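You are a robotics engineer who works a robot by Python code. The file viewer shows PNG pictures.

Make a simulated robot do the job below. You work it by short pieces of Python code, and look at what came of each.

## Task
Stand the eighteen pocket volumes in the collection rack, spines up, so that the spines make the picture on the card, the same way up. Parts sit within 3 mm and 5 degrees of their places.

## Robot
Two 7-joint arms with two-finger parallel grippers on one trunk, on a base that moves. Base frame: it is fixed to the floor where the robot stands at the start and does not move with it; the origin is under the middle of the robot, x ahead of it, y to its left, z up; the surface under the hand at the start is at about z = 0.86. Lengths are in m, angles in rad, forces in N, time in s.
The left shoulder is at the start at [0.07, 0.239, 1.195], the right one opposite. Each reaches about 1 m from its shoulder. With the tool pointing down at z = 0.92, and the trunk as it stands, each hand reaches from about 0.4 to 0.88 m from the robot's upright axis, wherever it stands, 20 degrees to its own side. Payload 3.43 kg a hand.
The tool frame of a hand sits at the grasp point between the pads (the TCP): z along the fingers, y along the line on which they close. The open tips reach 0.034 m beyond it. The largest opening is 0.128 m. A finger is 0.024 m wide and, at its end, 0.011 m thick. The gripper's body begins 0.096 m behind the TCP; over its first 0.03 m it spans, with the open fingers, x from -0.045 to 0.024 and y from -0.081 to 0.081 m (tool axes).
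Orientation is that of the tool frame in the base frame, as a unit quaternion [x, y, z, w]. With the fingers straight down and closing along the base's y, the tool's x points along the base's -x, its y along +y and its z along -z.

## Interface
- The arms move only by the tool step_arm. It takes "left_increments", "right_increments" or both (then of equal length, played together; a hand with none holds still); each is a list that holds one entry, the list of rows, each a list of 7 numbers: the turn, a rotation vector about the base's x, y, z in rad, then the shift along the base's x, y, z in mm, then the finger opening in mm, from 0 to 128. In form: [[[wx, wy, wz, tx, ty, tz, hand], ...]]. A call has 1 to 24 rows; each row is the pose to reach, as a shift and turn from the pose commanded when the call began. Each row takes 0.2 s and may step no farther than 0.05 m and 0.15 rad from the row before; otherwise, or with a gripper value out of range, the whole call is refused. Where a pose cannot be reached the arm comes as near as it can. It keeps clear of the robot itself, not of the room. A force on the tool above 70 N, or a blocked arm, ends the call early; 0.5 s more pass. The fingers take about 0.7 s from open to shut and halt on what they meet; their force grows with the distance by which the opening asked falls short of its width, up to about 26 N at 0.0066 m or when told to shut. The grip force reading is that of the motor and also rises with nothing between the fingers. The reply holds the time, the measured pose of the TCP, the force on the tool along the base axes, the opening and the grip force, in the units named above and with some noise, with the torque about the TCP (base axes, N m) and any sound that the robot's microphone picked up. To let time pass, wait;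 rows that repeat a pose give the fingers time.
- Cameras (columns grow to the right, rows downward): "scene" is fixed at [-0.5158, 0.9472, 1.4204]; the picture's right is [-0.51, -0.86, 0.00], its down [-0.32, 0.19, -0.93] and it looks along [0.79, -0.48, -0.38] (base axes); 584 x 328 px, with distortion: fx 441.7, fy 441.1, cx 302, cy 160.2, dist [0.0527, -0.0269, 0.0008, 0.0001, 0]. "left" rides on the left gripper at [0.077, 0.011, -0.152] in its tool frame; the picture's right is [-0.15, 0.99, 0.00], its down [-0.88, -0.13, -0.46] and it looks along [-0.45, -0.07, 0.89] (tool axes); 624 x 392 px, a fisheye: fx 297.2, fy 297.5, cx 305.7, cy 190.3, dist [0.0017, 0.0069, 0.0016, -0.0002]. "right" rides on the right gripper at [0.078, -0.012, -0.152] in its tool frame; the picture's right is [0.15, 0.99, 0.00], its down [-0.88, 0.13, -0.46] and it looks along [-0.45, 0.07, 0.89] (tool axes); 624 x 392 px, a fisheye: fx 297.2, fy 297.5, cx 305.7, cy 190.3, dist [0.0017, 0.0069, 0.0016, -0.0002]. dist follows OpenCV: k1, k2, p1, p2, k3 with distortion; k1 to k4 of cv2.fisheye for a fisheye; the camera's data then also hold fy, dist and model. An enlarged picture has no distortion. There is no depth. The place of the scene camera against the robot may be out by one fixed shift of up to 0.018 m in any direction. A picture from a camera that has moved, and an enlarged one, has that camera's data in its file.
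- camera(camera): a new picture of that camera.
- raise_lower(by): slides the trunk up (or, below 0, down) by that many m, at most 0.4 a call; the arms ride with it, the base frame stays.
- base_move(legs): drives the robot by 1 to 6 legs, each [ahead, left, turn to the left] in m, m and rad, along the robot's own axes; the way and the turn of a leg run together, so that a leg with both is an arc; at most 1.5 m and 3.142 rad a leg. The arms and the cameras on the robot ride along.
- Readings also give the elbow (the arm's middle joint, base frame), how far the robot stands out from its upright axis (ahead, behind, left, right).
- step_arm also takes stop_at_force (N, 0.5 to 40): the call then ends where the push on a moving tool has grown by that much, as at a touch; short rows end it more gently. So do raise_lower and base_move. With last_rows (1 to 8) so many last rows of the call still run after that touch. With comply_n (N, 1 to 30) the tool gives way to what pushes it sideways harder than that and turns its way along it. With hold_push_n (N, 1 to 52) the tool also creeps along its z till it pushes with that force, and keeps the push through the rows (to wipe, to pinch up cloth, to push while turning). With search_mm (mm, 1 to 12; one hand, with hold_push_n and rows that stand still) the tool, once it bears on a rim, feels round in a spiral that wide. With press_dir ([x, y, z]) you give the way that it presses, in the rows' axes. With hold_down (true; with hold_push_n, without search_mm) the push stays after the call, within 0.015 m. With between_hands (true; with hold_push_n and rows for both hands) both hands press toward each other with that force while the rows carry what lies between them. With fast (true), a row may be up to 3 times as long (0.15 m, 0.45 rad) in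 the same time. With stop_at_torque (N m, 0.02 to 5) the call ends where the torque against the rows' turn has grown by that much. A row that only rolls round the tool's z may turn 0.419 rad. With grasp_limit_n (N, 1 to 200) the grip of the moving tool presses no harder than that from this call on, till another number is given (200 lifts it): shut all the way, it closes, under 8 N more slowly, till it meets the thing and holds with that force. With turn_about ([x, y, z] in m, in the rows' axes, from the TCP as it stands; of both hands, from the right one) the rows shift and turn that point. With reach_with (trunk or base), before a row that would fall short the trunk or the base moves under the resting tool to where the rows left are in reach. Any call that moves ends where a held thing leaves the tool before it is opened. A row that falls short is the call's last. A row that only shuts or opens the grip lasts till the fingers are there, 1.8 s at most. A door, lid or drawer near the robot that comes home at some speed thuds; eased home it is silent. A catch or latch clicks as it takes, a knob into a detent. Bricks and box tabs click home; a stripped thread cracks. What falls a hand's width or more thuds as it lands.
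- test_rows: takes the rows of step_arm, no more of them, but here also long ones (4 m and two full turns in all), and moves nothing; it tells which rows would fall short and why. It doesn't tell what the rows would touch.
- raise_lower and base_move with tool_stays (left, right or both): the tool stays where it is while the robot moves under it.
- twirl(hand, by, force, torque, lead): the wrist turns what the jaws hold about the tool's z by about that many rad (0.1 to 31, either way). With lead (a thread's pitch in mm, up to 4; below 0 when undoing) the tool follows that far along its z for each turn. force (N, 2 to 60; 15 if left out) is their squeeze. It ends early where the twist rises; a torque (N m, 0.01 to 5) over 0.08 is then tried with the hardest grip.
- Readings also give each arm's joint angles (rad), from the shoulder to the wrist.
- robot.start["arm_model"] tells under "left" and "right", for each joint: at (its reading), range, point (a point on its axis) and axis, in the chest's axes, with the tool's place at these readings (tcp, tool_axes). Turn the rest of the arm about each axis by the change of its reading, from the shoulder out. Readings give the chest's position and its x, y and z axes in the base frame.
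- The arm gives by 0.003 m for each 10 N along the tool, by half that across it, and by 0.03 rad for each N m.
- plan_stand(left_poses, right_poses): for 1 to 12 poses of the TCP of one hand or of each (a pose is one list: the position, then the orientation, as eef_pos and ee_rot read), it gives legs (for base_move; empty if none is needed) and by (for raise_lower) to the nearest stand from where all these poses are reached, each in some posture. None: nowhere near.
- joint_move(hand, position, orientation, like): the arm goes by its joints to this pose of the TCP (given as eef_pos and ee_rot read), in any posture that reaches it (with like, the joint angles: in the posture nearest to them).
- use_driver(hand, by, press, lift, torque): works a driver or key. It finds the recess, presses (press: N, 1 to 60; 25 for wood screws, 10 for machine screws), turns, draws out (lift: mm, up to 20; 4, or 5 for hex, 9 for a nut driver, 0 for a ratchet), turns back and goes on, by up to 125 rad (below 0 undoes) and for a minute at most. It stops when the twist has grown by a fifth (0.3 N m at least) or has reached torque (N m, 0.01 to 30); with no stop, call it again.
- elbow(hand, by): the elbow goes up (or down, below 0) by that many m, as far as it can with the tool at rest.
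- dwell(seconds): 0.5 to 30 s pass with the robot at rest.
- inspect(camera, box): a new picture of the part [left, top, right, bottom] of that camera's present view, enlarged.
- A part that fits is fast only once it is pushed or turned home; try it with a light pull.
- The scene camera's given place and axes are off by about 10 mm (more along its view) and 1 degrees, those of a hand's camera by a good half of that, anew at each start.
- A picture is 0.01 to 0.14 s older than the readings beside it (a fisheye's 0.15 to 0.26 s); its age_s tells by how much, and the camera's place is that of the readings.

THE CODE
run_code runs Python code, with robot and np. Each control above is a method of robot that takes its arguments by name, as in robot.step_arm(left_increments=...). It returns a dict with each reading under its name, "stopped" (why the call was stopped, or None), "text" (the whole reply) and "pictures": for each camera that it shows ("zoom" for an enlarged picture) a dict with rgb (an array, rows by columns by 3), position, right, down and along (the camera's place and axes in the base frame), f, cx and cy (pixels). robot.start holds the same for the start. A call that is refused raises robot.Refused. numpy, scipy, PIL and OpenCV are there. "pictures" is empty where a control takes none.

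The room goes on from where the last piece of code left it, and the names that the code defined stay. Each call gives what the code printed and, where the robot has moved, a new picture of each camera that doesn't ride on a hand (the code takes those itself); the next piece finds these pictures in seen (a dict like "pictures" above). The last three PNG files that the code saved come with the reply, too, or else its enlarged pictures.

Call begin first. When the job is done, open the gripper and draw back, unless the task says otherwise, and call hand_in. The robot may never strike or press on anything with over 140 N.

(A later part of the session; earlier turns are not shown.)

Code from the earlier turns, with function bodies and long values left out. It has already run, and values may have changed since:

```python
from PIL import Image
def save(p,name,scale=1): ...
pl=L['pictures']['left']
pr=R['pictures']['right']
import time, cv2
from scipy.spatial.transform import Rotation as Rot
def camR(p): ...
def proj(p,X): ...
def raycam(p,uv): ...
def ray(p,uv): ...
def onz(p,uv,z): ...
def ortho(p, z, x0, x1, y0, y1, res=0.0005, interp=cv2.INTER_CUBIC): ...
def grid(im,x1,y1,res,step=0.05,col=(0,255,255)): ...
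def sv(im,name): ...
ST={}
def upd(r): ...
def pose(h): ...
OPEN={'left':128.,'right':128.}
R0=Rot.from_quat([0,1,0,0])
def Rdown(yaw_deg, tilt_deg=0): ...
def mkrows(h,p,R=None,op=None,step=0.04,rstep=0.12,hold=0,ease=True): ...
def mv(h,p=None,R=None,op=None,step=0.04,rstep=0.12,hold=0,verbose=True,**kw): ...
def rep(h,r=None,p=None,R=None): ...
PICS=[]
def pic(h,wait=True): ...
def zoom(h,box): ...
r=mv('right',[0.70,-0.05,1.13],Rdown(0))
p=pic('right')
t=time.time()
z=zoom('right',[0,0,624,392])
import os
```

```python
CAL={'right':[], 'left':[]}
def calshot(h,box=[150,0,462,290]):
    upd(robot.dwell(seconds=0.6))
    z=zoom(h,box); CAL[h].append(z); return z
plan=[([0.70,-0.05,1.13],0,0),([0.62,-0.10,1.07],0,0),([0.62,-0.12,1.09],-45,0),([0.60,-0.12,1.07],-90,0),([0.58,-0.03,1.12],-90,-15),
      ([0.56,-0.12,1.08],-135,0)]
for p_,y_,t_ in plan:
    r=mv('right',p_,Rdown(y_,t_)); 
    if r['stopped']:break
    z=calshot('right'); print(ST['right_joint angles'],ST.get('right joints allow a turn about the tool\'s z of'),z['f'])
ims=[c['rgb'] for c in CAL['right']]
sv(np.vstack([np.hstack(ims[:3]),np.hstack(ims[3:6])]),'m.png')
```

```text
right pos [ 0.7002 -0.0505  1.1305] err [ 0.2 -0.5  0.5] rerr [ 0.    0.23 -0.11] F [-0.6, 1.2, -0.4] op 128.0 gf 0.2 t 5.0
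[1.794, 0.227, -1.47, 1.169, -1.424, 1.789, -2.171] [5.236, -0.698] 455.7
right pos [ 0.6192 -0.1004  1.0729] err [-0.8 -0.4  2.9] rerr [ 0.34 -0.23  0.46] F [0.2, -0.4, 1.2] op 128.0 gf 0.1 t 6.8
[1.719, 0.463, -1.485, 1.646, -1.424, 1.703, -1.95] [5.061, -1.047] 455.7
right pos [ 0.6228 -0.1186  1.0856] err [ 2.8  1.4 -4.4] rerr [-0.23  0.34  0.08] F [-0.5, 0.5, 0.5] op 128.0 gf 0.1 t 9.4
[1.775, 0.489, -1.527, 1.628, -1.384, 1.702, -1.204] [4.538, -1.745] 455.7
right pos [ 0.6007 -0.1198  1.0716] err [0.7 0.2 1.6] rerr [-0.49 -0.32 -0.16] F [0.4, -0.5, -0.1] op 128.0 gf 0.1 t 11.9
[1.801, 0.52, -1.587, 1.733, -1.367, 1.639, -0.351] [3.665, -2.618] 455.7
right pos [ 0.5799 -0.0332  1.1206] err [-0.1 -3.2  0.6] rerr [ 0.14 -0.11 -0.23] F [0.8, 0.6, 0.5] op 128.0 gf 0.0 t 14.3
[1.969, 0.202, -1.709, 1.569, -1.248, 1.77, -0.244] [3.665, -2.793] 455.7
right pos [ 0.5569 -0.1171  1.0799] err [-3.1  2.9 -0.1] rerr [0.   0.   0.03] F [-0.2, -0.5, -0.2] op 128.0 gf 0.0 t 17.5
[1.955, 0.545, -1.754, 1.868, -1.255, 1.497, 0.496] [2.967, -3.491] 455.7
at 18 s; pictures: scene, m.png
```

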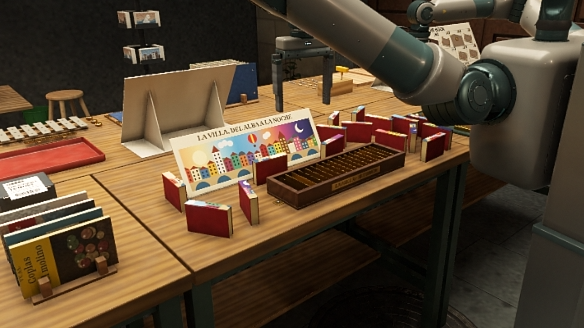

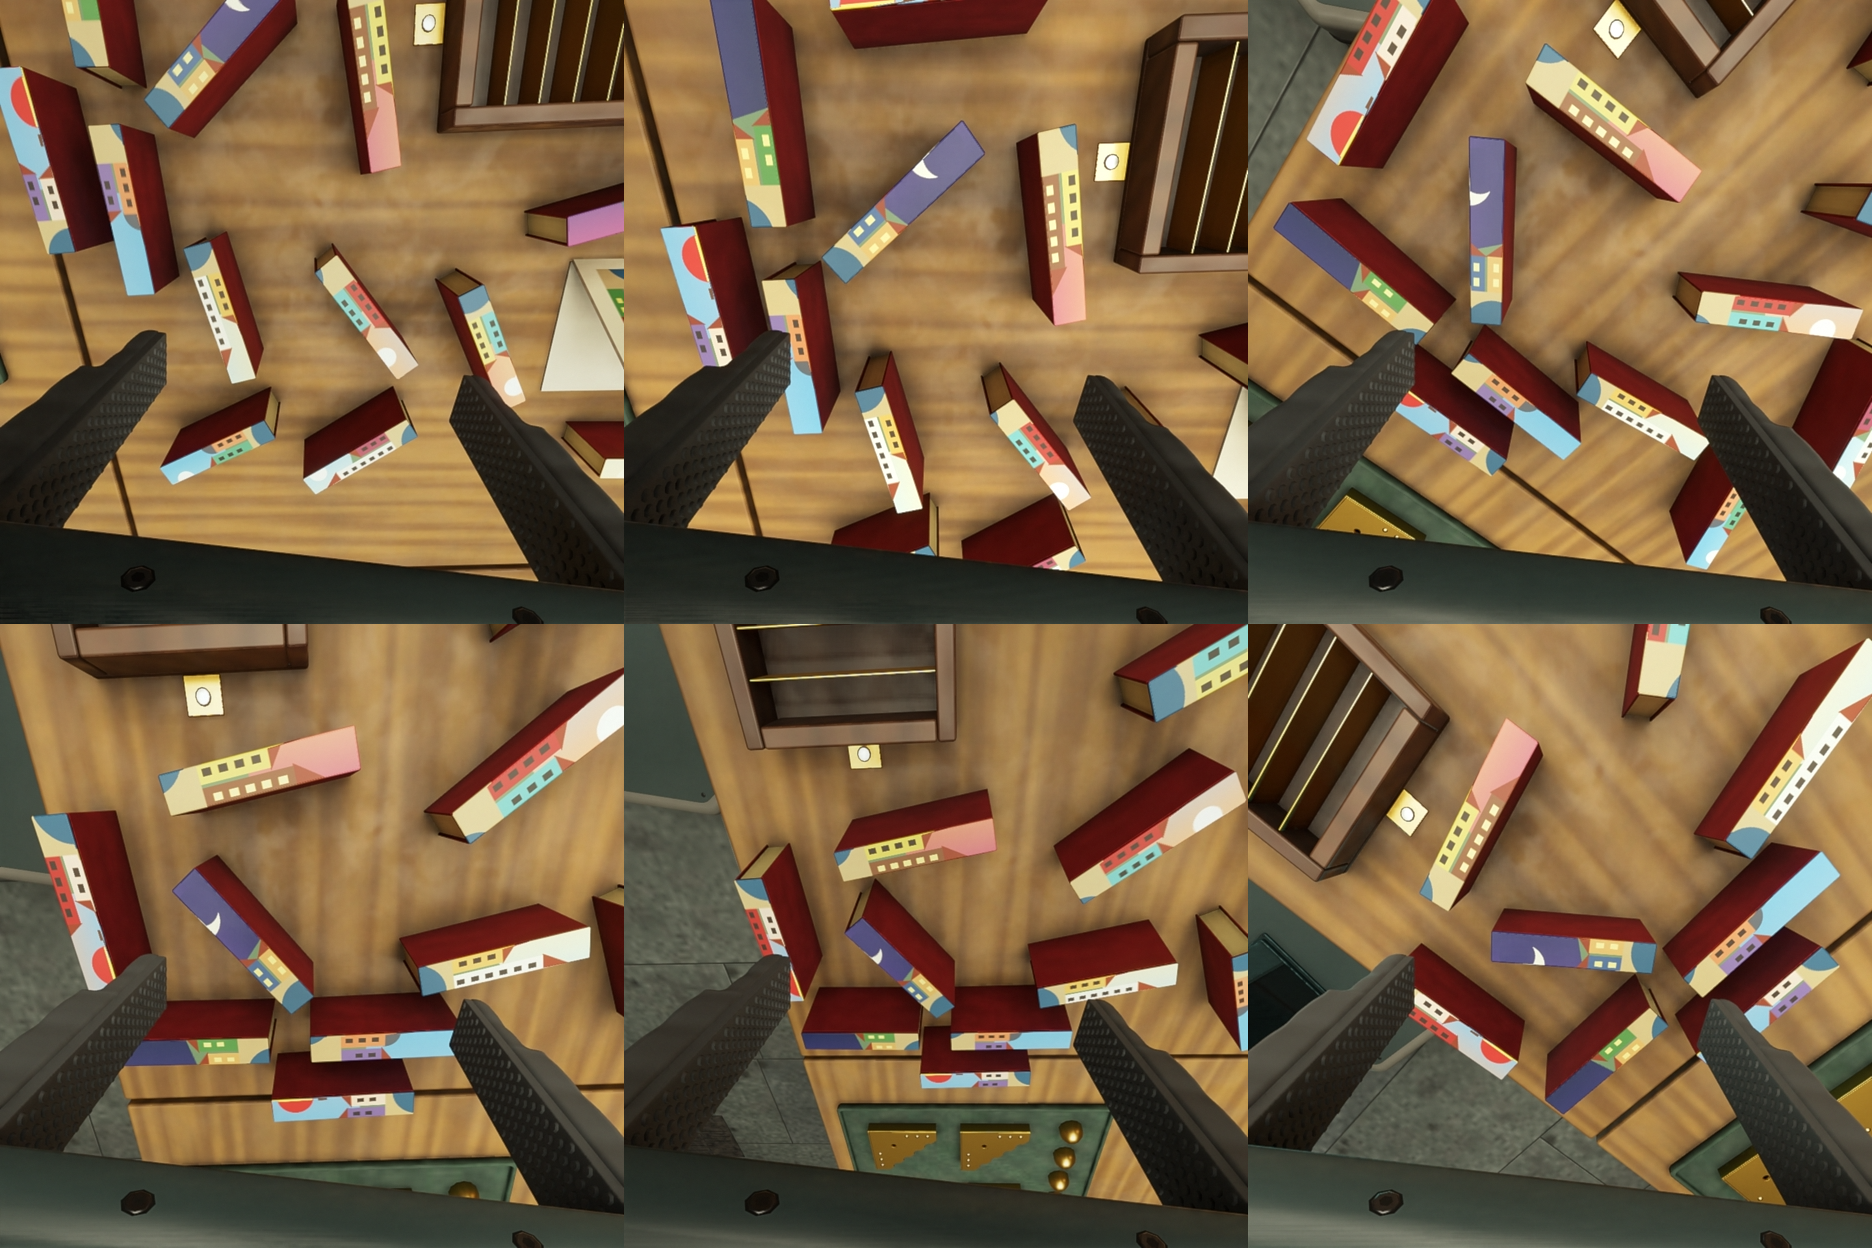

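```python
plan=[([0.55,-0.06,1.08],-180,0),([0.60,-0.06,1.14],-180,-15),([0.55,-0.02,1.07],-225,0),([0.60,0.0,1.08],-270,0),([0.56,-0.06,1.14],-270,-18),([0.60,-0.06,1.03],-200,0),([0.58,-0.08,1.03],-90,0),([0.55,-0.05,1.10],-20,-18)]
for p_,y_,t_ in plan:
    r=mv('right',p_,Rdown(y_,t_)); 
    if r['stopped']:break
    z=calshot('right'); print(ST['right_joint angles'],ST.get('right joints allow a turn about the tool\'s z of'),z['f'])
ims=[c['rgb'] for c in CAL['right']][6:]
sv(np.vstack([np.hstack(ims[:4]),np.hstack(ims[4:8])]),'m.png')
```

```text
right pos [ 0.5524 -0.0591  1.0782] err [ 2.4  0.9 -1.8] rerr [-0.23 -0.    0.11] F [0.6, 1.0, 0.1] op 128.0 gf 0.1 t 20.1
[2.007, 0.401, -1.824, 1.824, -1.201, 1.41, 1.339] [2.094, -4.363] 455.7
right pos [ 0.5989 -0.0606  1.1416] err [-1.1 -0.6  1.6] rerr [ 0.1   0.06 -0.13] F [0.2, -0.5, -0.5] op 128.0 gf 0.0 t 21.8
[1.99, 0.297, -1.784, 1.367, -0.942, 1.705, 1.042] [2.443, -4.189] 455.7
right pos [ 0.5518 -0.0202  1.0716] err [ 1.8 -0.2  1.6] rerr [ 0.11 -0.04 -0.03] F [0.1, 0.6, 0.2] op 128.0 gf 0.1 t 24.4
[2.108, 0.283, -1.976, 1.785, -1.096, 1.255, 2.105] [1.396, -5.236] 455.7
right pos [ 0.5986 -0.0012  1.0799] err [-1.4 -1.2 -0.1] rerr [-0.08  0.08 -0.16] F [0.4, 0.2, 0.6] op 128.0 gf 0.1 t 27.0
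[2.143, 0.176, -2.082, 1.58, -0.976, 1.23, 2.721] [0.698, -5.76] 455.7
right pos [ 0.5625 -0.0582  1.1391] err [ 2.5  1.8 -0.9] rerr [-0.5  -0.23 -0.12] F [-0.7, -0.5, 1.3] op 128.0 gf 0.2 t 28.8
[2.199, 0.511, -1.984, 1.813, -0.92, 1.11, 2.667] [0.873, -5.934] 455.7
right pos [ 0.5996 -0.0576  1.0308] err [-0.4  2.4  0.8] rerr [0.01 0.7  0.42] F [-0.8, -0.3, 0.9] op 128.0 gf 0.0 t 32.2
[1.967, 0.349, -1.944, 1.686, -1.21, 1.316, 1.562] [1.745, -4.538] 455.7
right pos [ 0.5801 -0.0831  1.0283] err [ 0.1 -3.1 -1.7] rerr [ 0.24  0.24 -0.32] F [-0.1, 0.4, 0.3] op 128.0 gf 0.0 t 36.6
[1.848, 0.456, -1.763, 1.792, -1.339, 1.449, -0.265] [3.665, -2.618] 455.7
right pos [ 0.5491 -0.0493  1.1009] err [-0.9  0.7  0.9] rerr [0.01 0.01 0.07] F [0.1, 0.7, 0.0] op 128.0 gf 0.2 t 39.9
[1.986, 0.361, -1.691, 1.993, -1.501, 1.56, -1.189] [4.189, -1.745] 455.7
at 41 s; pictures: scene
```

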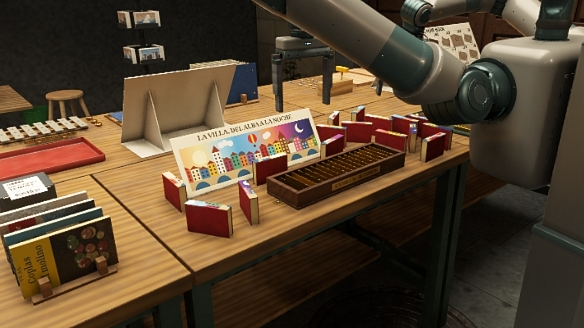

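```python
from scipy.optimize import least_squares
from scipy.sparse import lil_matrix
def orthon(M):
    u,s,vt=np.linalg.svd(M);return u@vt
NOM={}
def nominal(h,shots):
    ts=[];Rs=[]
    for c in shots:
        Rt=c['R'].as_matrix(); ts.append(Rt.T@(c['position']-c['tcp'])); Rs.append(Rt.T@camR(c))
    print(np.mean(ts,0),np.std(ts,0)); NOM[h]=(np.mean(ts,0),orthon(np.mean(Rs,0))); print(NOM[h][1].T)
nominal('right',CAL['right'])
DEL={'right':np.zeros(6),'left':np.zeros(6)}
def corr(c,d=None,e=None):
    d=DEL[c['hand']] if d is None else d
    Rg=orthon(camR(c)); Rn=Rg@Rot.from_rotvec(d[:3]).as_matrix(); pos=c['position']+Rg@d[3:6]
    if e is not None:
        Rn=Rot.from_rotvec(e[:3]).as_matrix()@Rn; pos=pos+e[3:6]
    q=dict(c); q['position']=pos; q['right'],q['down'],q['along']=Rn.T
    if len(d)>6: q['f']=c['f']*(1+d[6])
    return q
def getfeats(c,z,x0,x1,y0,y1,res=0.0004):
    q=corr(c); o=ortho(q,z,x0,x1,y0,y1,res)
    g=cv2.cvtColor(o,cv2.COLOR_RGB2GRAY)
    sift=cv2.SIFT_create(contrastThreshold=0.03)
    kp=sift.detect(g,None)
    seen_=set();k2=[]
    for k in kp:
        key=(round(k.pt[0],1),round(k.pt[1],1))
        if key in seen_ or k.size>25: continue
        seen_.add(key);k.angle=0;k2.append(k)
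    kp,de=sift.compute(g,k2)
    pts=np.array([k.pt for k in kp]); W=np.c_[x1-pts[:,1]*res,y1-pts[:,0]*res,np.full(len(pts),z)]
    uv=proj(q,W); ok=(uv>8).all(1)&(uv<615).all(1)
    return W[ok],uv[ok],de[ok],o
t=time.time()
F=[getfeats(c,0.935,0.4,0.92,-0.32,0.25) for c in CAL['right']]
print([len(f[0]) for f in F],time.time()-t)
sv(np.hstack([F[1][3][::2,::2],F[6][3][::2,::2]]),'m.png')
```

```text
[ 0.07759555 -0.01157932 -0.15183314] [0.00121554 0.00162202 0.00065408]
[[ 1.46234001e-01  9.89250009e-01 -1.90590513e-04]
 [-8.80413637e-01  1.30057613e-01 -4.56022856e-01]
 [-4.51095827e-01  6.68538454e-02  8.89968043e-01]]
[988, 890, 877, 865, 761, 746, 1042, 944, 912, 956, 835, 881, 765, 1099] 26.236860513687134
at 41 s; pictures: m.png
```

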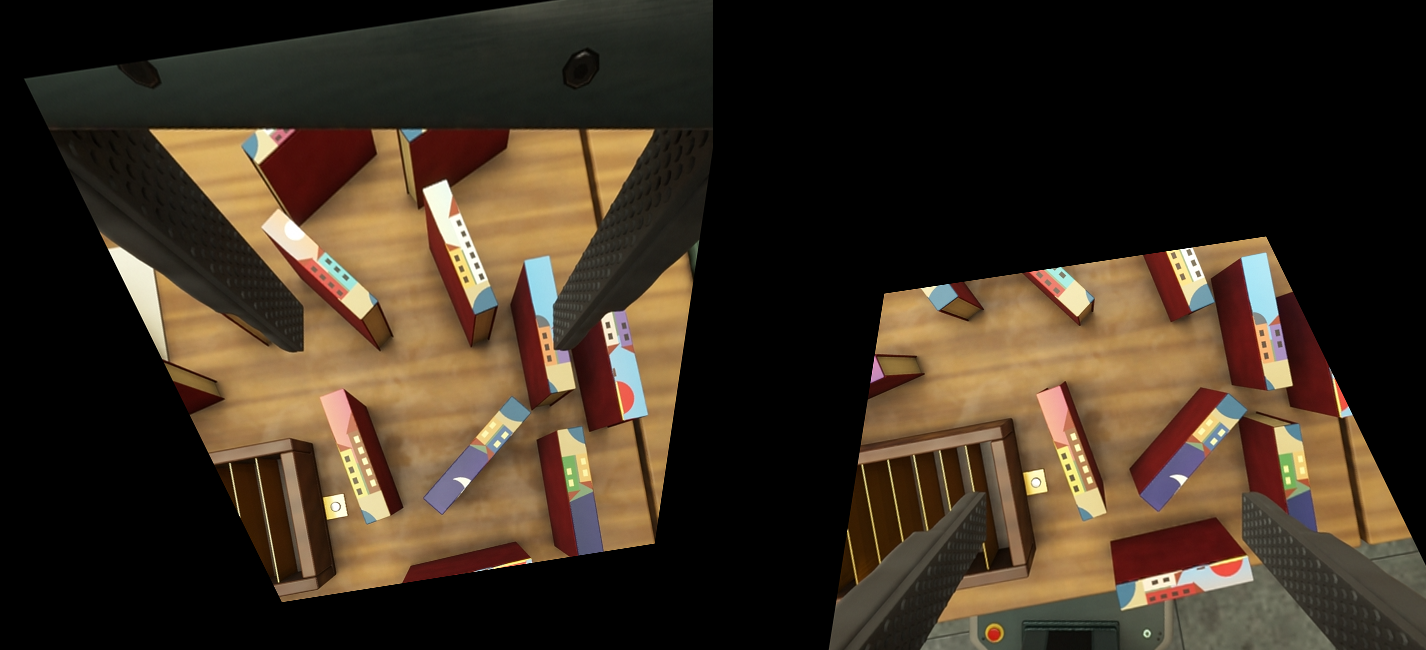

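```python
np.set_printoptions(suppress=True,linewidth=160,precision=4)
for c in CAL['right']:
    Rt=c['R'].as_matrix()
    print(np.round(c['tcp'],3),np.round(1000*(Rt.T@(c['position']-c['tcp'])),1),np.round(1000*(c['position']-c['tcp']-Rt@NOM['right'][0]),1),np.round(np.degrees(Rot.from_matrix(orthon(camR(c))@(Rt@NOM['right'][1]).T).as_rotvec()),2))
def tracks(F,gate=0.02):
    par={}
    def find(a):
        while par.setdefault(a,a)!=a: par[a]=par[par[a]];a=par[a]
        return a
    for i in range(len(F)):
        for j in range(i+1,len(F)):
            Wi,_,di,_=F[i];Wj,_,dj,_=F[j]
            D=np.sqrt(np.maximum((di**2).sum(1)[:,None]+(dj**2).sum(1)[None]-2*di@dj.T,0))
            G=np.linalg.norm(Wi[:,None,:2]-Wj[None,:,:2],axis=2); D=np.where(G<gate,D,1e4)
            b=D.argmin(1);s=np.partition(D,1,axis=1);a=D.argmin(0)
            ok=[k for k in range(len(b)) if a[b[k]]==k and s[k,0]<170 and s[k,0]<0.7*s[k,1]]
            if len(ok)<8: continue
            ok=np.array(ok)
            H,m=cv2.findHomography(Wi[ok,:2]*1000,Wj[b[ok],:2]*1000,cv2.RANSAC,0.5)
            if H is None or m.sum()<8: continue
            for k in ok[m.ravel()>0]: par[find((i,k))]=find((j,b[k]))
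    T={}
    for a in list(par): T.setdefault(find(a),[]).append(a)
    return [t for t in T.values() if len(t)>=3 and len({a[0] for a in t})==len(t)]
T=tracks(F);print(len(T),sum(len(t) for t in T))
```

```text
[ 0.7   -0.051  1.131] [  78.2  -13.5 -151.8] [-0.6 -1.9 -0. ] [ 0.04 -0.05  0.06]
[ 0.618 -0.101  1.072] [  78.3  -12.5 -150.7] [-0.7 -0.9 -1.1] [ 0.1  -0.01  0.09]
[ 0.623 -0.119  1.086] [  76.5  -14.1 -152.8] [-1.  -2.6  1. ] [ 0.01 -0.14  0.07]
[ 0.601 -0.12   1.072] [  74.8  -13.5 -151.7] [-1.9 -2.8 -0.1] [ 0.14  0.02 -0.  ]
[ 0.58  -0.033  1.121] [  76.6  -12.1 -152.6] [-0.5 -0.8  1. ] [ 0.1   0.04 -0.1 ]
[ 0.557 -0.118  1.079] [  77.1  -10.4 -151.6] [ 0.5 -1.2 -0.2] [-0.    0.01  0.02]
[ 0.552 -0.059  1.078] [  77.3   -9.5 -151.1] [-0.3 -2.  -0.7] [-0.09  0.03 -0.09]
[ 0.599 -0.06   1.142] [  78.2  -10.1 -151.5] [ 0.4 -1.5 -0.5] [ 0.05 -0.01  0.09]
[ 0.552 -0.02   1.071] [  78.1   -8.8 -151.8] [-1.7 -2.3 -0. ] [-0.11 -0.05 -0.11]
[ 0.598 -0.001  1.08 ] [  79.3  -11.3 -150.9] [-0.3 -1.7 -0.9] [-0.03 -0.06  0.12]
[ 0.562 -0.061  1.139] [  78.6  -10.6 -152.4] [-1.  -1.1  0.2] [ 0.11 -0.16  0.04]
[ 0.6   -0.058  1.031] [  76.7  -10.1 -151.7] [-1.3 -1.1 -0.1] [-0.05 -0.08 -0.17]
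[ 0.58  -0.083  1.028] [  77.3  -13.1 -152. ] [-1.5 -0.3  0.2] [-0.02  0.16 -0.07]
[ 0.549 -0.049  1.101] [  79.6  -12.5 -153. ] [-2.4 -0.1  0.5] [ 0.02 -0.18  0.02]
432 2660
at 41 s; pictures: none, as the robot has not moved
```

```python
def triang(cams,uvs):
    A=np.zeros((3,3));b=np.zeros(3)
    for c,uv in zip(cams,uvs):
        d=ray(c,uv)[0];M=np.eye(3)-np.outer(d,d);A+=M;b+=M@c['position']
    return np.linalg.solve(A,b)
def BA(h,shots,F,T,sp=0.0007,sr=0.001,fitf=False):
    n=len(shots)
    ci=np.array([a[0] for t in T for a in t]);pi=np.array([k for k,t in enumerate(T) for a in t]);uv=np.array([F[a[0]][1][a[1]] for t in T for a in t])
    def cams(x): return [corr(c,x[:7] if fitf else x[:6],x[7+6*i:13+6*i]) for i,c in enumerate(shots)]
    w=np.ones(len(ci))
    def solveX(C):
        D=np.zeros((len(ci),3));P=np.zeros((len(ci),3))
        for i,c in enumerate(C):
            m=ci==i
            if m.any(): D[m]=ray(c,uv[m]);P[m]=c['position']
        M=(np.eye(3)[None]-D[:,:,None]*D[:,None,:])*(w**2)[:,None,None]
        A=np.zeros((len(T),3,3));b=np.zeros((len(T),3));np.add.at(A,pi,M);np.add.at(b,pi,np.einsum('nij,nj->ni',M,P))
        return np.linalg.solve(A+1e-12*np.eye(3),b[...,None])[...,0]
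    def rr(x):
        C=cams(x);X=solveX(C);r=np.zeros((len(ci),2))
        for i,c in enumerate(C):
            m=ci==i
            if m.any(): r[m]=proj(c,X[pi[m]])-uv[m]
        return r,X
    def fun(x):
        r,_=rr(x);e=x[7:].reshape(-1,6)
        return np.r_[(r*w[:,None]).ravel()/0.5,(e[:,:3]/sr).ravel(),(e[:,3:]/sp).ravel(),x[6]/0.01]
    x=np.zeros(7+6*n)
    for it in range(4):
        x=least_squares(fun,x,x_scale=1e-3,max_nfev=6).x
        r,X=rr(x);e=np.linalg.norm(r,axis=1);w=1/np.sqrt(1+(e/0.4)**2)
    print('median px',np.median(e),'delta',np.degrees(x[:3]),x[3:6]*1000,x[6])
    return x,X,cams(x)
t=time.time()
x,X,C=BA('right',CAL['right'],F,T,fitf=True)
print(time.time()-t)
e=x[7:].reshape(-1,6);print(np.c_[np.degrees(e[:,:3]),e[:,3:]*1000])
print(np.percentile(X[:,2],[5,25,50,75,95]))
m=abs(X[:,2]-np.median(X[:,2]))<0.002
print(np.linalg.lstsq(np.c_[X[m,:2]-[0.6,0],np.ones(m.sum())],X[m,2],rcond=None)[0])
```

```text
median px 0.11432742705992482 delta [-0.0791 -0.2803  0.0686] [-0.1064  0.7184 -1.4715] 0.0011504381513556677
8.074226379394531
[[ 0.0419  0.0128 -0.0111 -0.1894  0.3781 -0.3531]
 [-0.0163 -0.0067  0.0071 -0.2122 -0.2266  0.4721]
 [ 0.0042  0.0118 -0.0437  0.039   0.1177 -0.2828]
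 [-0.0024 -0.0075 -0.0252 -0.0421  0.2534 -0.3891]
 [ 0.0034 -0.0228 -0.0346 -0.0454  0.1131 -0.337 ]
 [-0.0171  0.0144 -0.0196 -0.5166 -0.5628 -0.3433]
 [ 0.0235  0.0045  0.0431  0.2766  0.5987  0.8436]
 [ 0.0118  0.011   0.0267  0.1167  0.5646  0.5764]
 [ 0.0064  0.0063 -0.0153 -0.3752  0.258   0.26  ]
 [ 0.0017 -0.0221 -0.0545  0.3664  0.3324  0.5184]
 [-0.0115  0.0159  0.0054 -0.2644 -0.1362 -0.3258]
 [ 0.0023 -0.0026  0.0498  0.3067 -1.1402 -0.0384]
 [-0.009  -0.0182  0.0576  0.0911 -0.2881  0.2381]
 [-0.0198  0.0341  0.0129  0.4487 -0.2622 -0.839 ]]
[0.933  0.9338 0.934  0.9341 0.9345]
[-0.0001  0.0002  0.934 ]
at 41 s; pictures: none, as the robot has not moved
```

```python
# fit: Ctrue = tcp + Rt t + b
def fit_tcp(shots,C):
    Rct=orthon(np.mean([c['R'].as_matrix().T@camR(q) for c,q in zip(shots,C)],0))
    A=np.vstack([np.c_[camR(q)@Rct.T,np.eye(3)] for q in C]);b=np.concatenate([q['position']-c['tcp'] for c,q in zip(shots,C)])
    for cols in (3,5):
        s=np.linalg.lstsq(A[:,:cols],b,rcond=None)[0];res=(b-A[:,:cols]@s).reshape(-1,3)*1000
        print(s*1000,res.std(0),res.mean(0))
    print(np.round(res,2))
    return Rct
Rct=fit_tcp(CAL['right'],C)
for k in range(5):
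    r=upd(robot.dwell(seconds=0.5));p=robot.camera(camera='right')['pictures']['right']
    print(r['right_eef_pos'],r['right_ee_rot'],p['position'],p['along'],r['robot x, y, heading'],r['chest position'])
```

```text
[  77.6113  -11.6888 -153.4711] [0.7714 0.6788 0.4335] [-0.8319 -1.3842 -0.0534]
[  77.8264  -11.6576 -153.4769   -0.8468   -1.4088] [0.7427 0.6725 0.4411] [-0.     -0.     -0.0418]
[[ 0.37  0.17 -0.34]
 [ 0.18  0.54 -0.64]
 [ 0.38 -1.19  0.82]
 [-1.19 -1.04 -0.69]
 [-0.07  0.75  0.49]
 [ 0.53 -0.51 -0.54]
 [ 0.54 -0.12  0.21]
 [ 1.22  0.43  0.13]
 [-1.12 -0.64  0.12]
 [ 1.09  0.19 -0.46]
 [-0.17  0.58  0.15]
 [-0.12 -0.68 -0.25]
 [-0.99  0.53  0.43]
 [-0.65  0.99 -0.02]]
[0.5488, -0.0493, 1.1009] [0.171, 0.973, -0.028, 0.154] [ 0.429  -0.0189  1.2218] [ 0.6862 -0.1783 -0.7051] [0.0017, 0.0017, 0.002] [0.0036, 0.0014, 1.1947]
[0.5488, -0.0493, 1.1009] [0.171, 0.973, -0.028, 0.154] [ 0.429  -0.0189  1.2218] [ 0.6862 -0.1783 -0.7051] [0.0017, 0.0017, 0.002] [0.0036, 0.0014, 1.1947]
[0.5488, -0.0493, 1.1009] [0.171, 0.973, -0.028, 0.154] [ 0.429  -0.0189  1.2218] [ 0.6862 -0.1783 -0.7052] [0.0017, 0.0017, 0.002] [0.0036, 0.0014, 1.1947]
[0.5488, -0.0493, 1.1009] [0.171, 0.973, -0.028, 0.154] [ 0.429  -0.0189  1.2218] [ 0.6862 -0.1783 -0.7051] [0.0017, 0.0017, 0.002] [0.0036, 0.0014, 1.1947]
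[0.5488, -0.0493, 1.1009] [0.171, 0.973, -0.028, 0.154] [ 0.429  -0.0189  1.2218] [ 0.6862 -0.1783 -0.7051] [0.0017, 0.0017, 0.002] [0.0036, 0.0014, 1.1947]
at 43 s; pictures: scene
```

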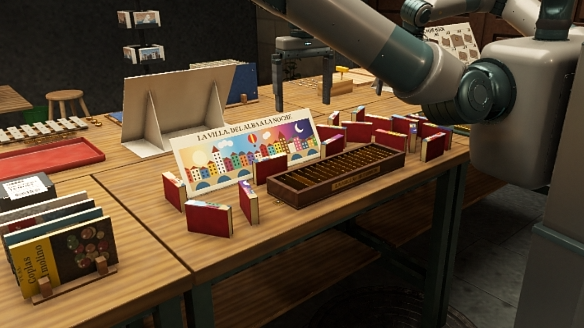

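```python
x,X,C=BA('right',CAL['right'],F,T,fitf=False)
DEL['right']=x[:6].copy()
CT={}
def fit_ct(h,shots,C):
    Rct=orthon(np.mean([c['R'].as_matrix().T@camR(q) for c,q in zip(shots,C)],0))
    A=np.vstack([np.c_[camR(q)@Rct.T,np.eye(3)][:,:5] for q in C]);b=np.concatenate([q['position']-c['tcp'] for c,q in zip(shots,C)])
    s=np.linalg.lstsq(A,b,rcond=None)[0];CT[h]=(s[:3],Rct);print(s*1000)
fit_ct('right',CAL['right'],C)
def toolpose(q):
    t,Rct=CT[q['hand']];Rt=orthon(camR(q))@Rct.T
    return q['position']-Rt@t,Rot.from_matrix(Rt)
def shot(h,box=[150,0,462,290],wait=0.8):
    if wait: upd(robot.dwell(seconds=wait))
    return zoom(h,box)
RK=[]
mv('right',[0.50,0.02,1.05],Rdown(-80));RK.append(shot('right'))
mv('right',[0.49,0.10,1.02],Rdown(-80));RK.append(shot('right'))
mv('right',[0.55,0.08,1.07],Rdown(10));RK.append(shot('right'))
sv(np.hstack([c['rgb'] for c in RK]),'m.png')
```

```text
median px 0.11521784671584756 delta [-0.0683 -0.2928  0.0858] [-0.0801  0.7987 -1.2069] -6.757161085086142e-22
[  77.6403  -11.6034 -153.2781   -0.8478   -1.4089]
right pos [0.499  0.0232 1.0495] err [-1.   3.2 -0.5] rerr [-0.25  0.06  0.14] F [-0.4, 0.6, 0.0] op 128.0 gf 0.0 t 45.6
right pos [0.4893 0.0996 1.0206] err [-0.7 -0.4  0.6] rerr [-0.09  0.07  0.14] F [-0.3, 0.6, -0.3] op 128.0 gf 0.1 t 47.5
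right pos [0.5521 0.0785 1.0705] err [ 2.1 -1.5  0.5] rerr [-0.04  0.46 -0.24] F [0.4, 0.0, -0.2] op 128.0 gf 0.1 t 51.7
at 52 s; pictures: scene, m.png
```

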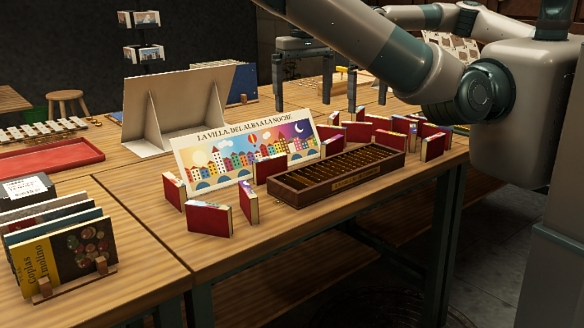

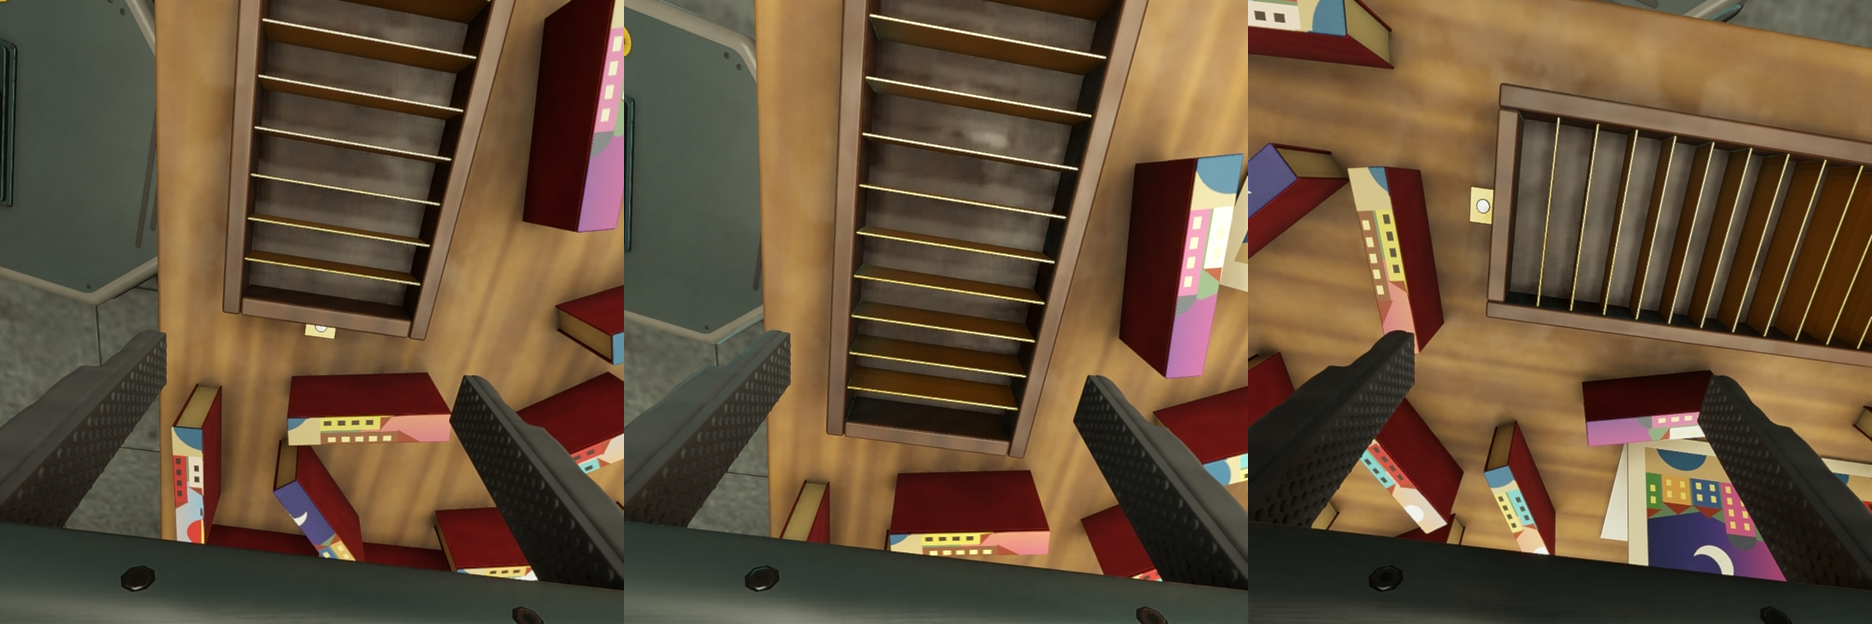

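```python
Q=[corr(c) for c in RK]
def tri(Q,uvs):
    X=triang(Q,uvs);return X,np.round([np.linalg.norm(proj(q,X)-u) for q,u in zip(Q,uvs)],1)
for n,u in dict(near=[(223,312),(203,433),(253,85)],far=[(426,339),(399,457),(239,313)],d17n=[(246,259),(224,387),(311,118)],d17f=[(419,285),(393,409),(291,305)],b1=[(292,377),(274,474),(172,169)],b2=[(428,373),(408,471),(195,322)]).items():
    print(n,*tri(Q,u))
def orthof(q,o,ang,z,a0,a1,b0,b1,res):
    # local frame: a along ang (up), b to the left
    u=np.array([np.cos(ang),np.sin(ang)]);v=np.array([-u[1],u[0]])
    B,A=np.meshgrid(np.arange(b1,b0,-res),np.arange(a1,a0,-res))
    P=np.stack([o[0]+A*u[0]+B*v[0],o[1]+A*u[1]+B*v[1],np.full_like(A,z)],-1)
    uv=proj(q,P).astype(np.float32)
    return cv2.remap(q['rgb'],uv[...,0],uv[...,1],cv2.INTER_CUBIC)
save(RK[1],'m.png',2)
```

```text
near [0.4421 0.0062 0.9099] [0.6 2.  2.1]
far [0.5727 0.0305 0.9107] [3.  1.1 1.8]
d17n [0.4474 0.0423 0.9077] [1.2 1.8 0.9]
d17f [0.5552 0.0622 0.9095] [0.7 1.4 0.8]
b1 [ 0.5014 -0.0419  0.8641] [1.  1.1 0.3]
b2 [ 0.6041 -0.0052  0.8629] [1.1 0.3 0.8]
at 52 s; pictures: m.png
```

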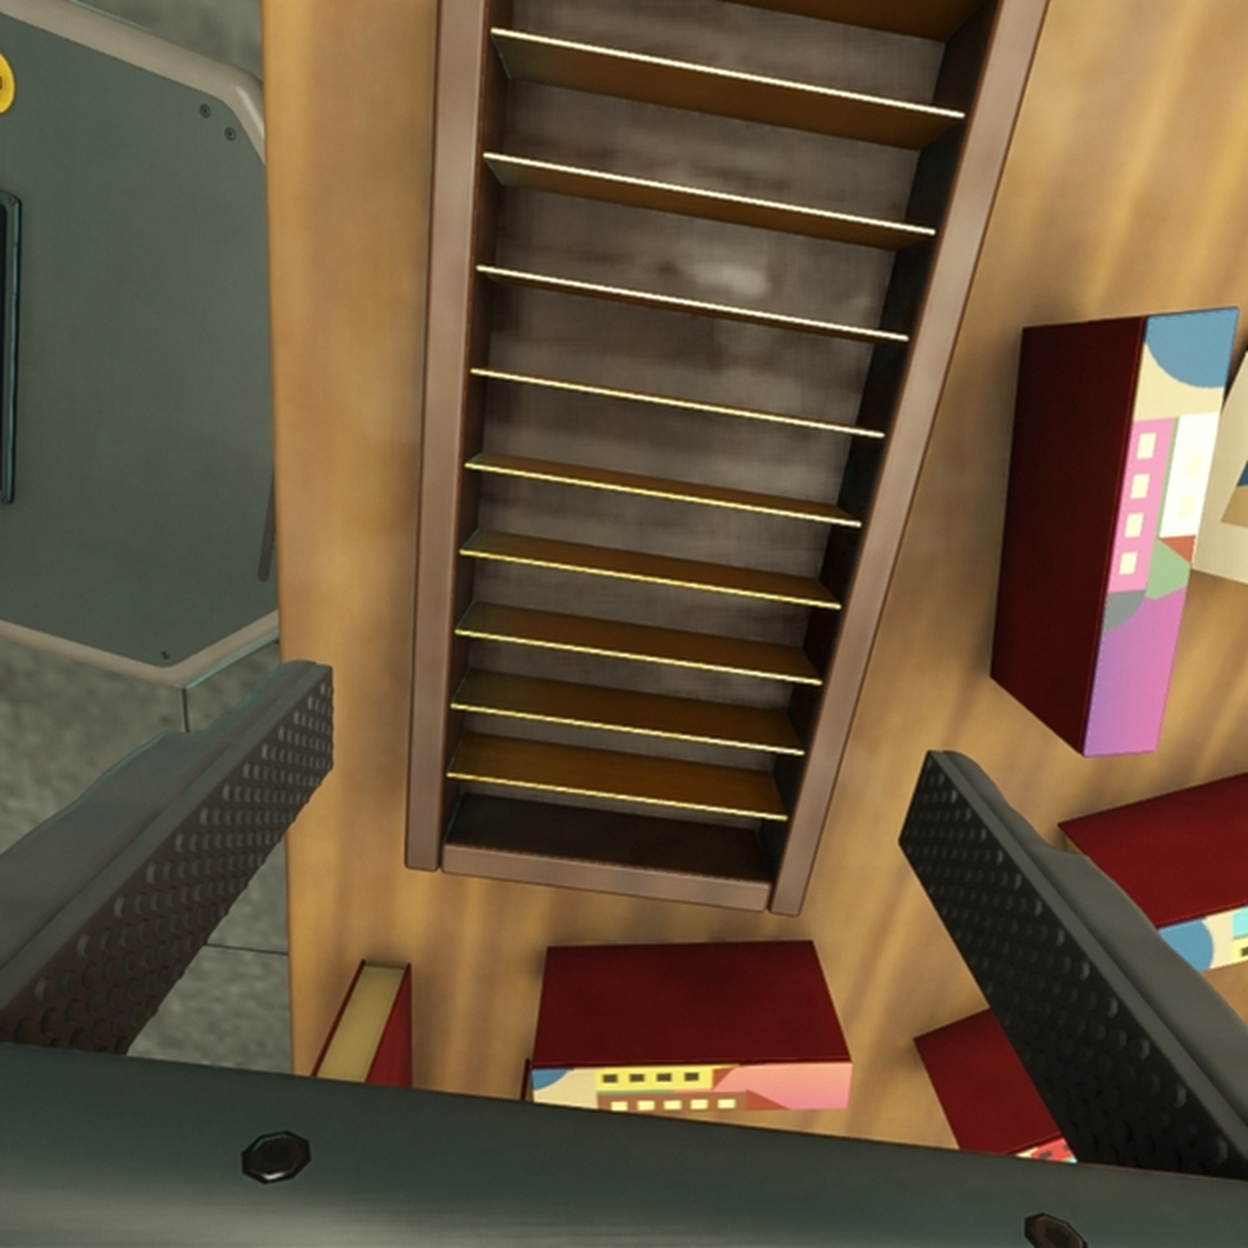

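```python
from scipy.ndimage import map_coordinates, gaussian_filter1d
def L2W(o,ang,a,b,z):
    a,b,z=np.broadcast_arrays(np.asarray(a,float),np.asarray(b,float),np.asarray(z,float))
    return np.stack([o[0]+a*np.cos(ang)-b*np.sin(ang),o[1]+a*np.sin(ang)+b*np.cos(ang),z],-1)
def samp(img,uv):
    return cv2.remap(img,uv[...,0].astype(np.float32),uv[...,1].astype(np.float32),cv2.INTER_LINEAR)
def line_profile(q,P0,P1,rng,n=15,ds=0.25):
    # returns mean-over-length colour profile across the projected segment
    P=P0[None]+(P1-P0)[None]*np.linspace(0,1,n)[:,None]
    uv=proj(q,P);t=uv[-1]-uv[0];t/=np.linalg.norm(t);nrm=np.array([-t[1],t[0]])
    s=np.arange(-rng,rng+1e-6,ds);U=uv[:,None,:]+s[None,:,None]*nrm
    if U.min()<1 or U.max()>q['rgb'].shape[1]-2: return None
    if 'f32' not in q: q['f32']=q['rgb'].astype(np.float32)
    return s,samp(q['f32'],U).mean(0),uv.mean(0) if False else proj(q,(P0+P1)/2),nrm
def ridge(q,P0,P1,rng):
    r=line_profile(q,P0,P1,rng+3)
    if r is None: return None
    s,pr,c,nrm=r;g=pr[:,1]+pr[:,0]
    m=abs(s)<=rng;k=np.where(m)[0][np.argmax(g[m])]
    pk=g[k];lo=k;hi=k
    bl=g[max(0,k-24):k+1].min();bh=g[k:k+25].min()
    if pk<280 or pk-max(bl,bh)<70: return None
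    while lo>0 and g[lo]>(pk+bl)/2: lo-=1
    while hi<len(g)-1 and g[hi]>(pk+bh)/2: hi+=1
    if lo==0 or hi==len(g)-1: return None
    sl=np.interp((pk+bl)/2,[g[lo],g[lo+1]],[s[lo],s[lo+1]]);sh=np.interp((pk+bh)/2,[g[hi],g[hi-1]],[s[hi],s[hi-1]])
    return c+nrm*(sl+sh)/2,nrm,sh-sl
ang0=np.arctan2(0.0622-0.0423,0.5552-0.4474);print(np.degrees(ang0))
pitch=0.0228
c17=np.array([0.5013,0.0522]);O=c17+8*pitch*np.array([-np.sin(ang0),np.cos(ang0)])
rp=np.array([O[0],O[1],ang0,pitch,0.9085])
def divobs(q,rp,rng,js=range(1,18),As=(-0.04,-0.02,0,0.02,0.04)):
    ob=[]
    for j in js:
        for a in As:
            b=(9-j)*rp[3]
            r=ridge(q,L2W(rp,rp[2],a-0.008,b,rp[4]),L2W(rp,rp[2],a+0.008,b,rp[4]),rng)
            if r is not None: ob.append((j,a,r[0],r[1],r[2]))
    return ob
def divres(q,rp,ob):
    if not ob: return np.zeros(0)
    j=np.array([o[0] for o in ob]);a=np.array([o[1] for o in ob])
    uv=proj(q,L2W(rp,rp[2],a,(9-j)*rp[3],rp[4]))
    return ((uv-np.array([o[2] for o in ob]))*np.array([o[3] for o in ob])).sum(1)
for rng in (8,4,3):
    obs=[divobs(q,rp,rng) for q in Q]
    r0=rp.copy()
    s=least_squares(lambda p:np.r_[np.concatenate([divres(q,p,ob) for q,ob in zip(Q,obs)]),1e3*((p[0]-r0[0])*np.cos(ang0)+(p[1]-r0[1])*np.sin(ang0))],rp,x_scale=1e-3,loss='soft_l1',f_scale=0.5);rp=s.x
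    print(rp*1000,np.degrees(rp[2]),[len(o) for o in obs],[np.round([divres(q,rp,ob).mean(),divres(q,rp,ob).std()],2) for q,ob in zip(Q,obs)])
def ruler(im,a1,b1,res,step=0.005):
    im=im.copy();h,w=im.shape[:2]
    for k in range(-200,200):
        r=int(round((a1-k*step)/res));c=int(round((b1-k*step)/res))
        if 0<=r<h: im[r,::6]=(0,255,255);cv2.putText(im,'%d'%round(k*step*1000),(2,r-2),0,0.4,(0,255,255),1)
        if 0<=c<w: im[::6,c]=(0,255,255);cv2.putText(im,'%d'%round(k*step*1000),(c+2,12),0,0.4,(0,255,255),1)
    return im
sv(np.hstack([ruler(orthof(Q[i],rp,rp[2],0.911,-0.075,0.075,-0.225,-0.135,0.00015),0.075,-0.135,0.00015) for i in (0,2)]),'m.png')
qb=corr(CAL['right'][3])
sv(ruler(orthof(qb,[0.557,-0.033],np.radians(19.7),0.934,-0.06,0.06,-0.02,0.02,0.0001),0.06,0.02,0.0001),'o.png')
```

```text
10.45911834822862
[467.5356 235.2094 179.3857  23.305  906.8325] 10.278043616691532 [30, 43, 47] [array([1.23, 0.1 ]), array([-0.14,  0.11]), array([-0.38,  0.25])]
[467.5321 235.228  179.2227  23.3087 906.8156] 10.268702977597924 [30, 45, 47] [array([1.24, 0.1 ]), array([-0.13,  0.11]), array([-0.38,  0.24])]
[467.5323 235.2273 179.2254  23.3085 906.8167] 10.268861043557571 [30, 45, 47] [array([1.23, 0.1 ]), array([-0.13,  0.11]), array([-0.38,  0.24])]
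at 52 s; pictures: m.png, o.png
```

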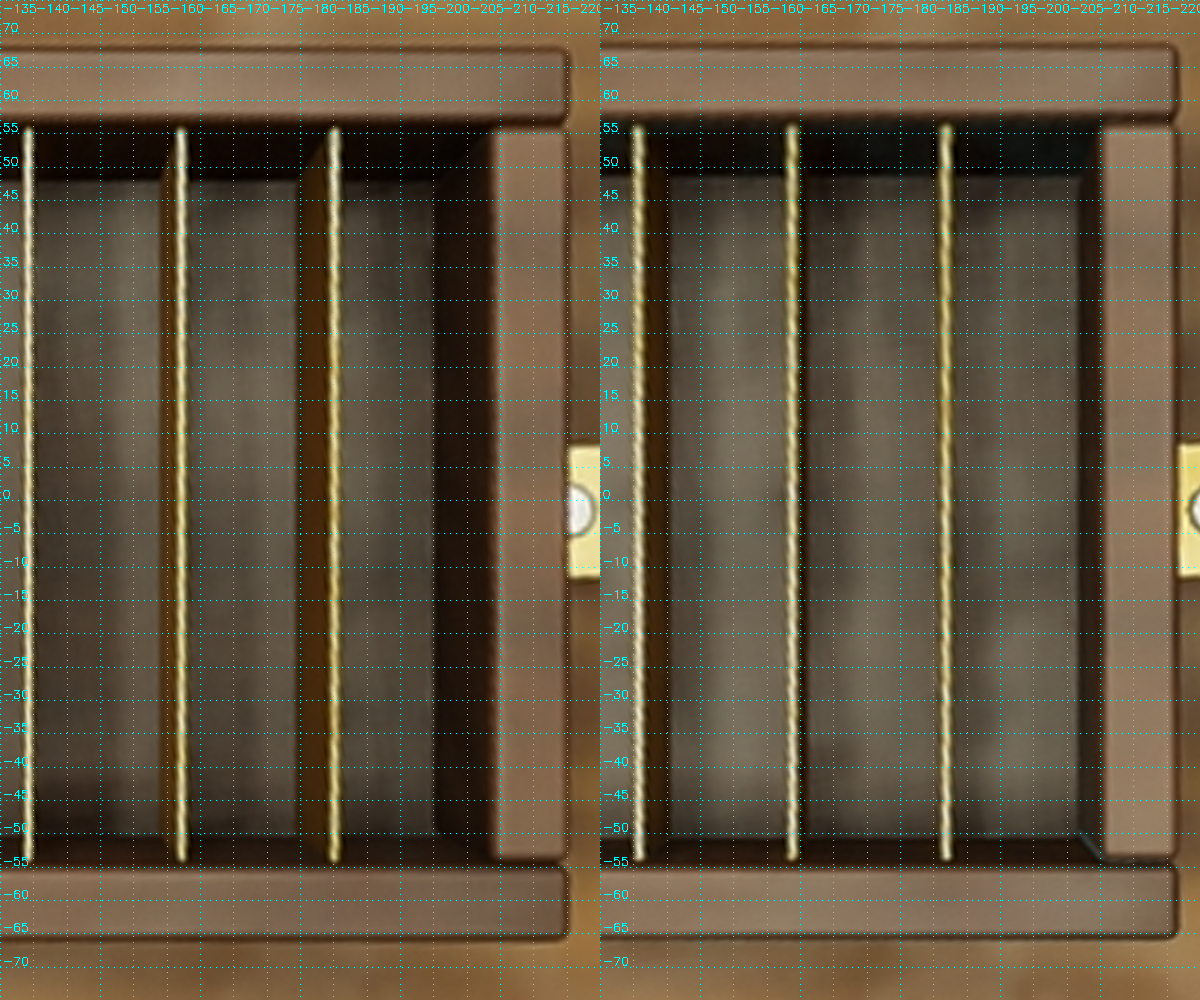

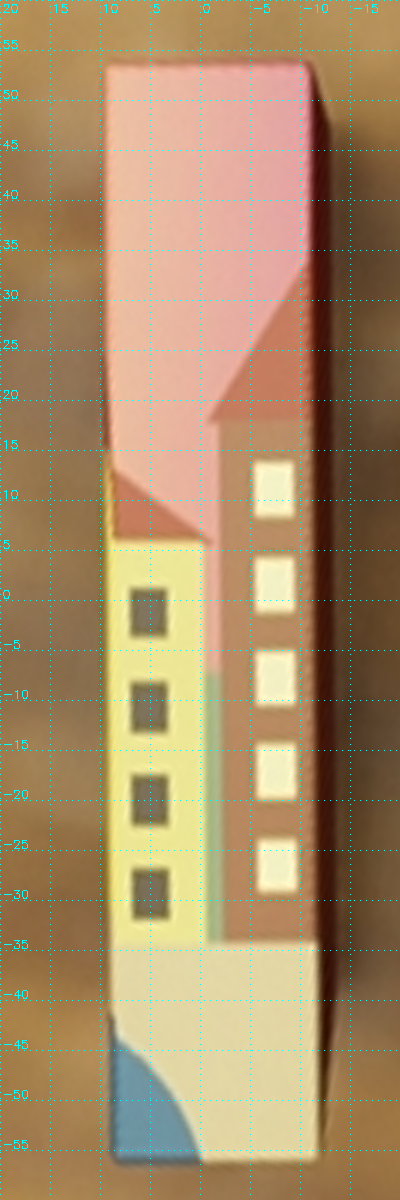

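```python
BL,BW,BH,ZS=0.1095,0.0202,0.071,0.934
def edge(q,P0,P1,rng,thr=6,sign=None):
    r=line_profile(q,P0,P1,rng+2,n=9)
    if r is None: return None
    s,pr,c,nrm=r
    g=gaussian_filter1d(pr,2.0,axis=0,order=1)*4
    gm=np.linalg.norm(g,axis=1)
    m=abs(s)<=rng;k=np.where(m)[0][np.argmax(gm[m])]
    if gm[k]<thr or gm[k]<gm[k-1] or gm[k]<gm[k+1]: return None
    d=0.5*(gm[k-1]-gm[k+1])/(gm[k-1]-2*gm[k]+gm[k+1]-1e-9)
    return c+nrm*(s[k]+d*0.25),nrm,gm[k]
def rectsegs(L,W):
    S=[]
    for sg in (1,-1):
        e=np.linspace(-L/2+0.002,L/2-0.002,11)
        for a0,a1 in zip(e[:-1],e[1:]): S.append((a0,sg*W/2,a1,sg*W/2))
        e=np.linspace(-W/2+0.002,W/2-0.002,4)
        for b0,b1 in zip(e[:-1],e[1:]): S.append((sg*L/2,b0,sg*L/2,b1))
    return np.array(S)
def coarse(q,bp,z=None,r=0.009,dr=7):
    z=ZS if z is None else z
    best=(-1,None);res=0.0005
    for da in np.radians(np.arange(-dr,dr+0.1,1.0)):
        o=orthof(q,bp,bp[2]+da,z,-BL/2-r-0.003,BL/2+r+0.003,-BW/2-r-0.003,BW/2+r+0.003,res).astype(np.float32)
        gx=np.minimum(np.linalg.norm(cv2.Sobel(o,cv2.CV_32F,1,0),axis=2),300);gy=np.minimum(np.linalg.norm(cv2.Sobel(o,cv2.CV_32F,0,1),axis=2),300)
        h=int(round(BL/res));w=int(round(BW/res))
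        kx=np.zeros((h+1,w+1),np.float32);kx[:,0]=kx[:,-1]=1;ky=np.zeros_like(kx);ky[0]=ky[-1]=3
        kb=np.ones_like(kx)/kx.size
        sc=cv2.matchTemplate(gx,kx,cv2.TM_CCORR)+cv2.matchTemplate(gy,ky,cv2.TM_CCORR)+300*cv2.matchTemplate(np.ascontiguousarray(o[...,1]+o[...,2]),kb,cv2.TM_CCORR)
        i,j=np.unravel_index(sc.argmax(),sc.shape)
        if sc[i,j]>best[0]:
            a=BL/2+r+0.003-(i+h/2)*res;b=BW/2+r+0.003-(j+w/2)*res
            P=L2W(bp,bp[2]+da,a,b,z);best=(sc[i,j],np.array([P[0],P[1],bp[2]+da]))
    return best[1]
def fitbook(Qs,bp,z=None,free=False,rngs=(3,2)):
    z=ZS if z is None else z
    S=rectsegs(BL,BW);M=(S[:,:2]+S[:,2:])/2
    p=np.r_[bp[:3],BL,BW]
    for rng in rngs:
        obs=[]
        for q in Qs:
            ob=[(k,edge(q,L2W(p,p[2],s[0],s[1],z),L2W(p,p[2],s[2],s[3],z),rng)) for k,s in enumerate(S)]
            ob=[(k,e) for k,e in ob if e is not None]
            if len(ob): obs.append((q,np.array([k for k,e in ob]),np.array([e[0] for k,e in ob]),np.array([e[1] for k,e in ob])))
        def f(p_):
            return np.r_[np.concatenate([((proj(q,L2W(p_,p_[2],M[k,0]*p_[3]/BL,M[k,1]*p_[4]/BW,z))-u)*n).sum(1) for q,k,u,n in obs]),(p_[3:]-[BL,BW])*(10 if free else 2e4)]
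        s=least_squares(f,p,x_scale=[1e-3,1e-3,1e-2,1e-3,1e-3],loss='cauchy',f_scale=0.5);p=s.x
    return p,np.median(abs(s.fun[:-2])),len(s.fun)-2
BK={4:[0.722,-0.118,22],5:[0.835,0.012,-45],7:[0.845,-0.115,-55],8:[0.655,-0.19,10],9:[0.635,-0.247,-168],10:[0.457,-0.122,-78],11:[0.706,-0.005,45],12:[0.714,0.10,35],13:[0.556,-0.033,20],15:[0.60,0.17,-68],17:[0.553,-0.128,140],18:[0.522,-0.215,-168]}
BK={k:np.array([v[0],v[1],np.radians(v[2])]) for k,v in BK.items()}
def visible(q,bp,z=None):
    z=ZS if z is None else z
    P=L2W(bp,bp[2],np.array([1,1,-1,-1,0])*BL/2,np.array([1,-1,1,-1,0])*BW/2,z);uv=proj(q,P)
    if uv.min()<10 or uv.max()>613: return False
    return all(cv2.pointPolygonTest(FREE[q['hand']],(float(u),float(v)),False)>0 for u,v in uv)
FREE={'right':np.array([[0,0],[624,0],[624,480],[550,420],[470,368],[445,420],[535,575],[65,520],[172,390],[172,325],[135,328],[0,415]],np.float32)}
ALLQ=C+Q
def sheet(ks,name='m.png'):
    ims=[]
    for k in ks:
        q=BQ[k];o=orthof(q,BK[k],BK[k][2],ZS,-0.065,0.065,-0.018,0.018,0.00025)
        for a,b in [(1,1),(1,-1),(-1,1),(-1,-1)]: cv2.drawMarker(o,(int(round((0.018-b*BW/2)/0.00025)),int(round((0.065-a*BL/2)/0.00025))),(0,255,0),0,8,1)
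        cv2.putText(o,str(k),(2,16),0,0.6,(0,255,255),2);ims.append(o)
    sv(np.hstack(ims),name)
BQ={}
for k in BK:
    vs=[q for q in ALLQ if visible(q,BK[k])]
    if not vs: print(k,'none');continue
    vs.sort(key=lambda q:np.linalg.norm(q['position'][:2]-BK[k][:2]))
    b=coarse(vs[0],BK[k]);p,e,n=fitbook(vs,b,free=True);BK[k]=p[:3];BQ[k]=vs[0]
    print(k,len(vs),np.round(p[:2],4),round(np.degrees(p[2]),2),np.round(p[3:]*1000,2),round(e,2),n)
sheet(sorted(BQ))
```

```text
4 6 [ 0.7253 -0.12  ] 22.41 [109.86  20.92] 0.13 155
5 1 [0.837  0.0104] -47.02 [111.21  20.94] 0.1 26
7 2 [ 0.8506 -0.1184] -55.06 [109.81  20.89] 0.15 52
8 8 [ 0.6626 -0.1923] 11.13 [109.74  20.81] 0.09 205
9 3 [ 0.6405 -0.2498] -167.98 [109.71  20.87] 0.14 73
10 3 [ 0.4514 -0.1254] -77.16 [109.75  20.88] 0.14 78
11 6 [ 0.7118 -0.0062] 47.0 [109.78  20.62] 0.2 156
12 1 [0.722  0.0984] 36.45 [110.2   20.76] 0.05 25
13 13 [ 0.5562 -0.0342] 20.11 [109.39  20.53] 0.18 330
15 2 [0.6054 0.1717] -66.45 [109.89  20.61] 0.27 51
17 11 [ 0.5566 -0.1327] 138.93 [109.6   20.54] 0.25 279
18 3 [ 0.5243 -0.2168] -170.48 [109.78  20.74] 0.13 78
at 52 s; pictures: m.png
```

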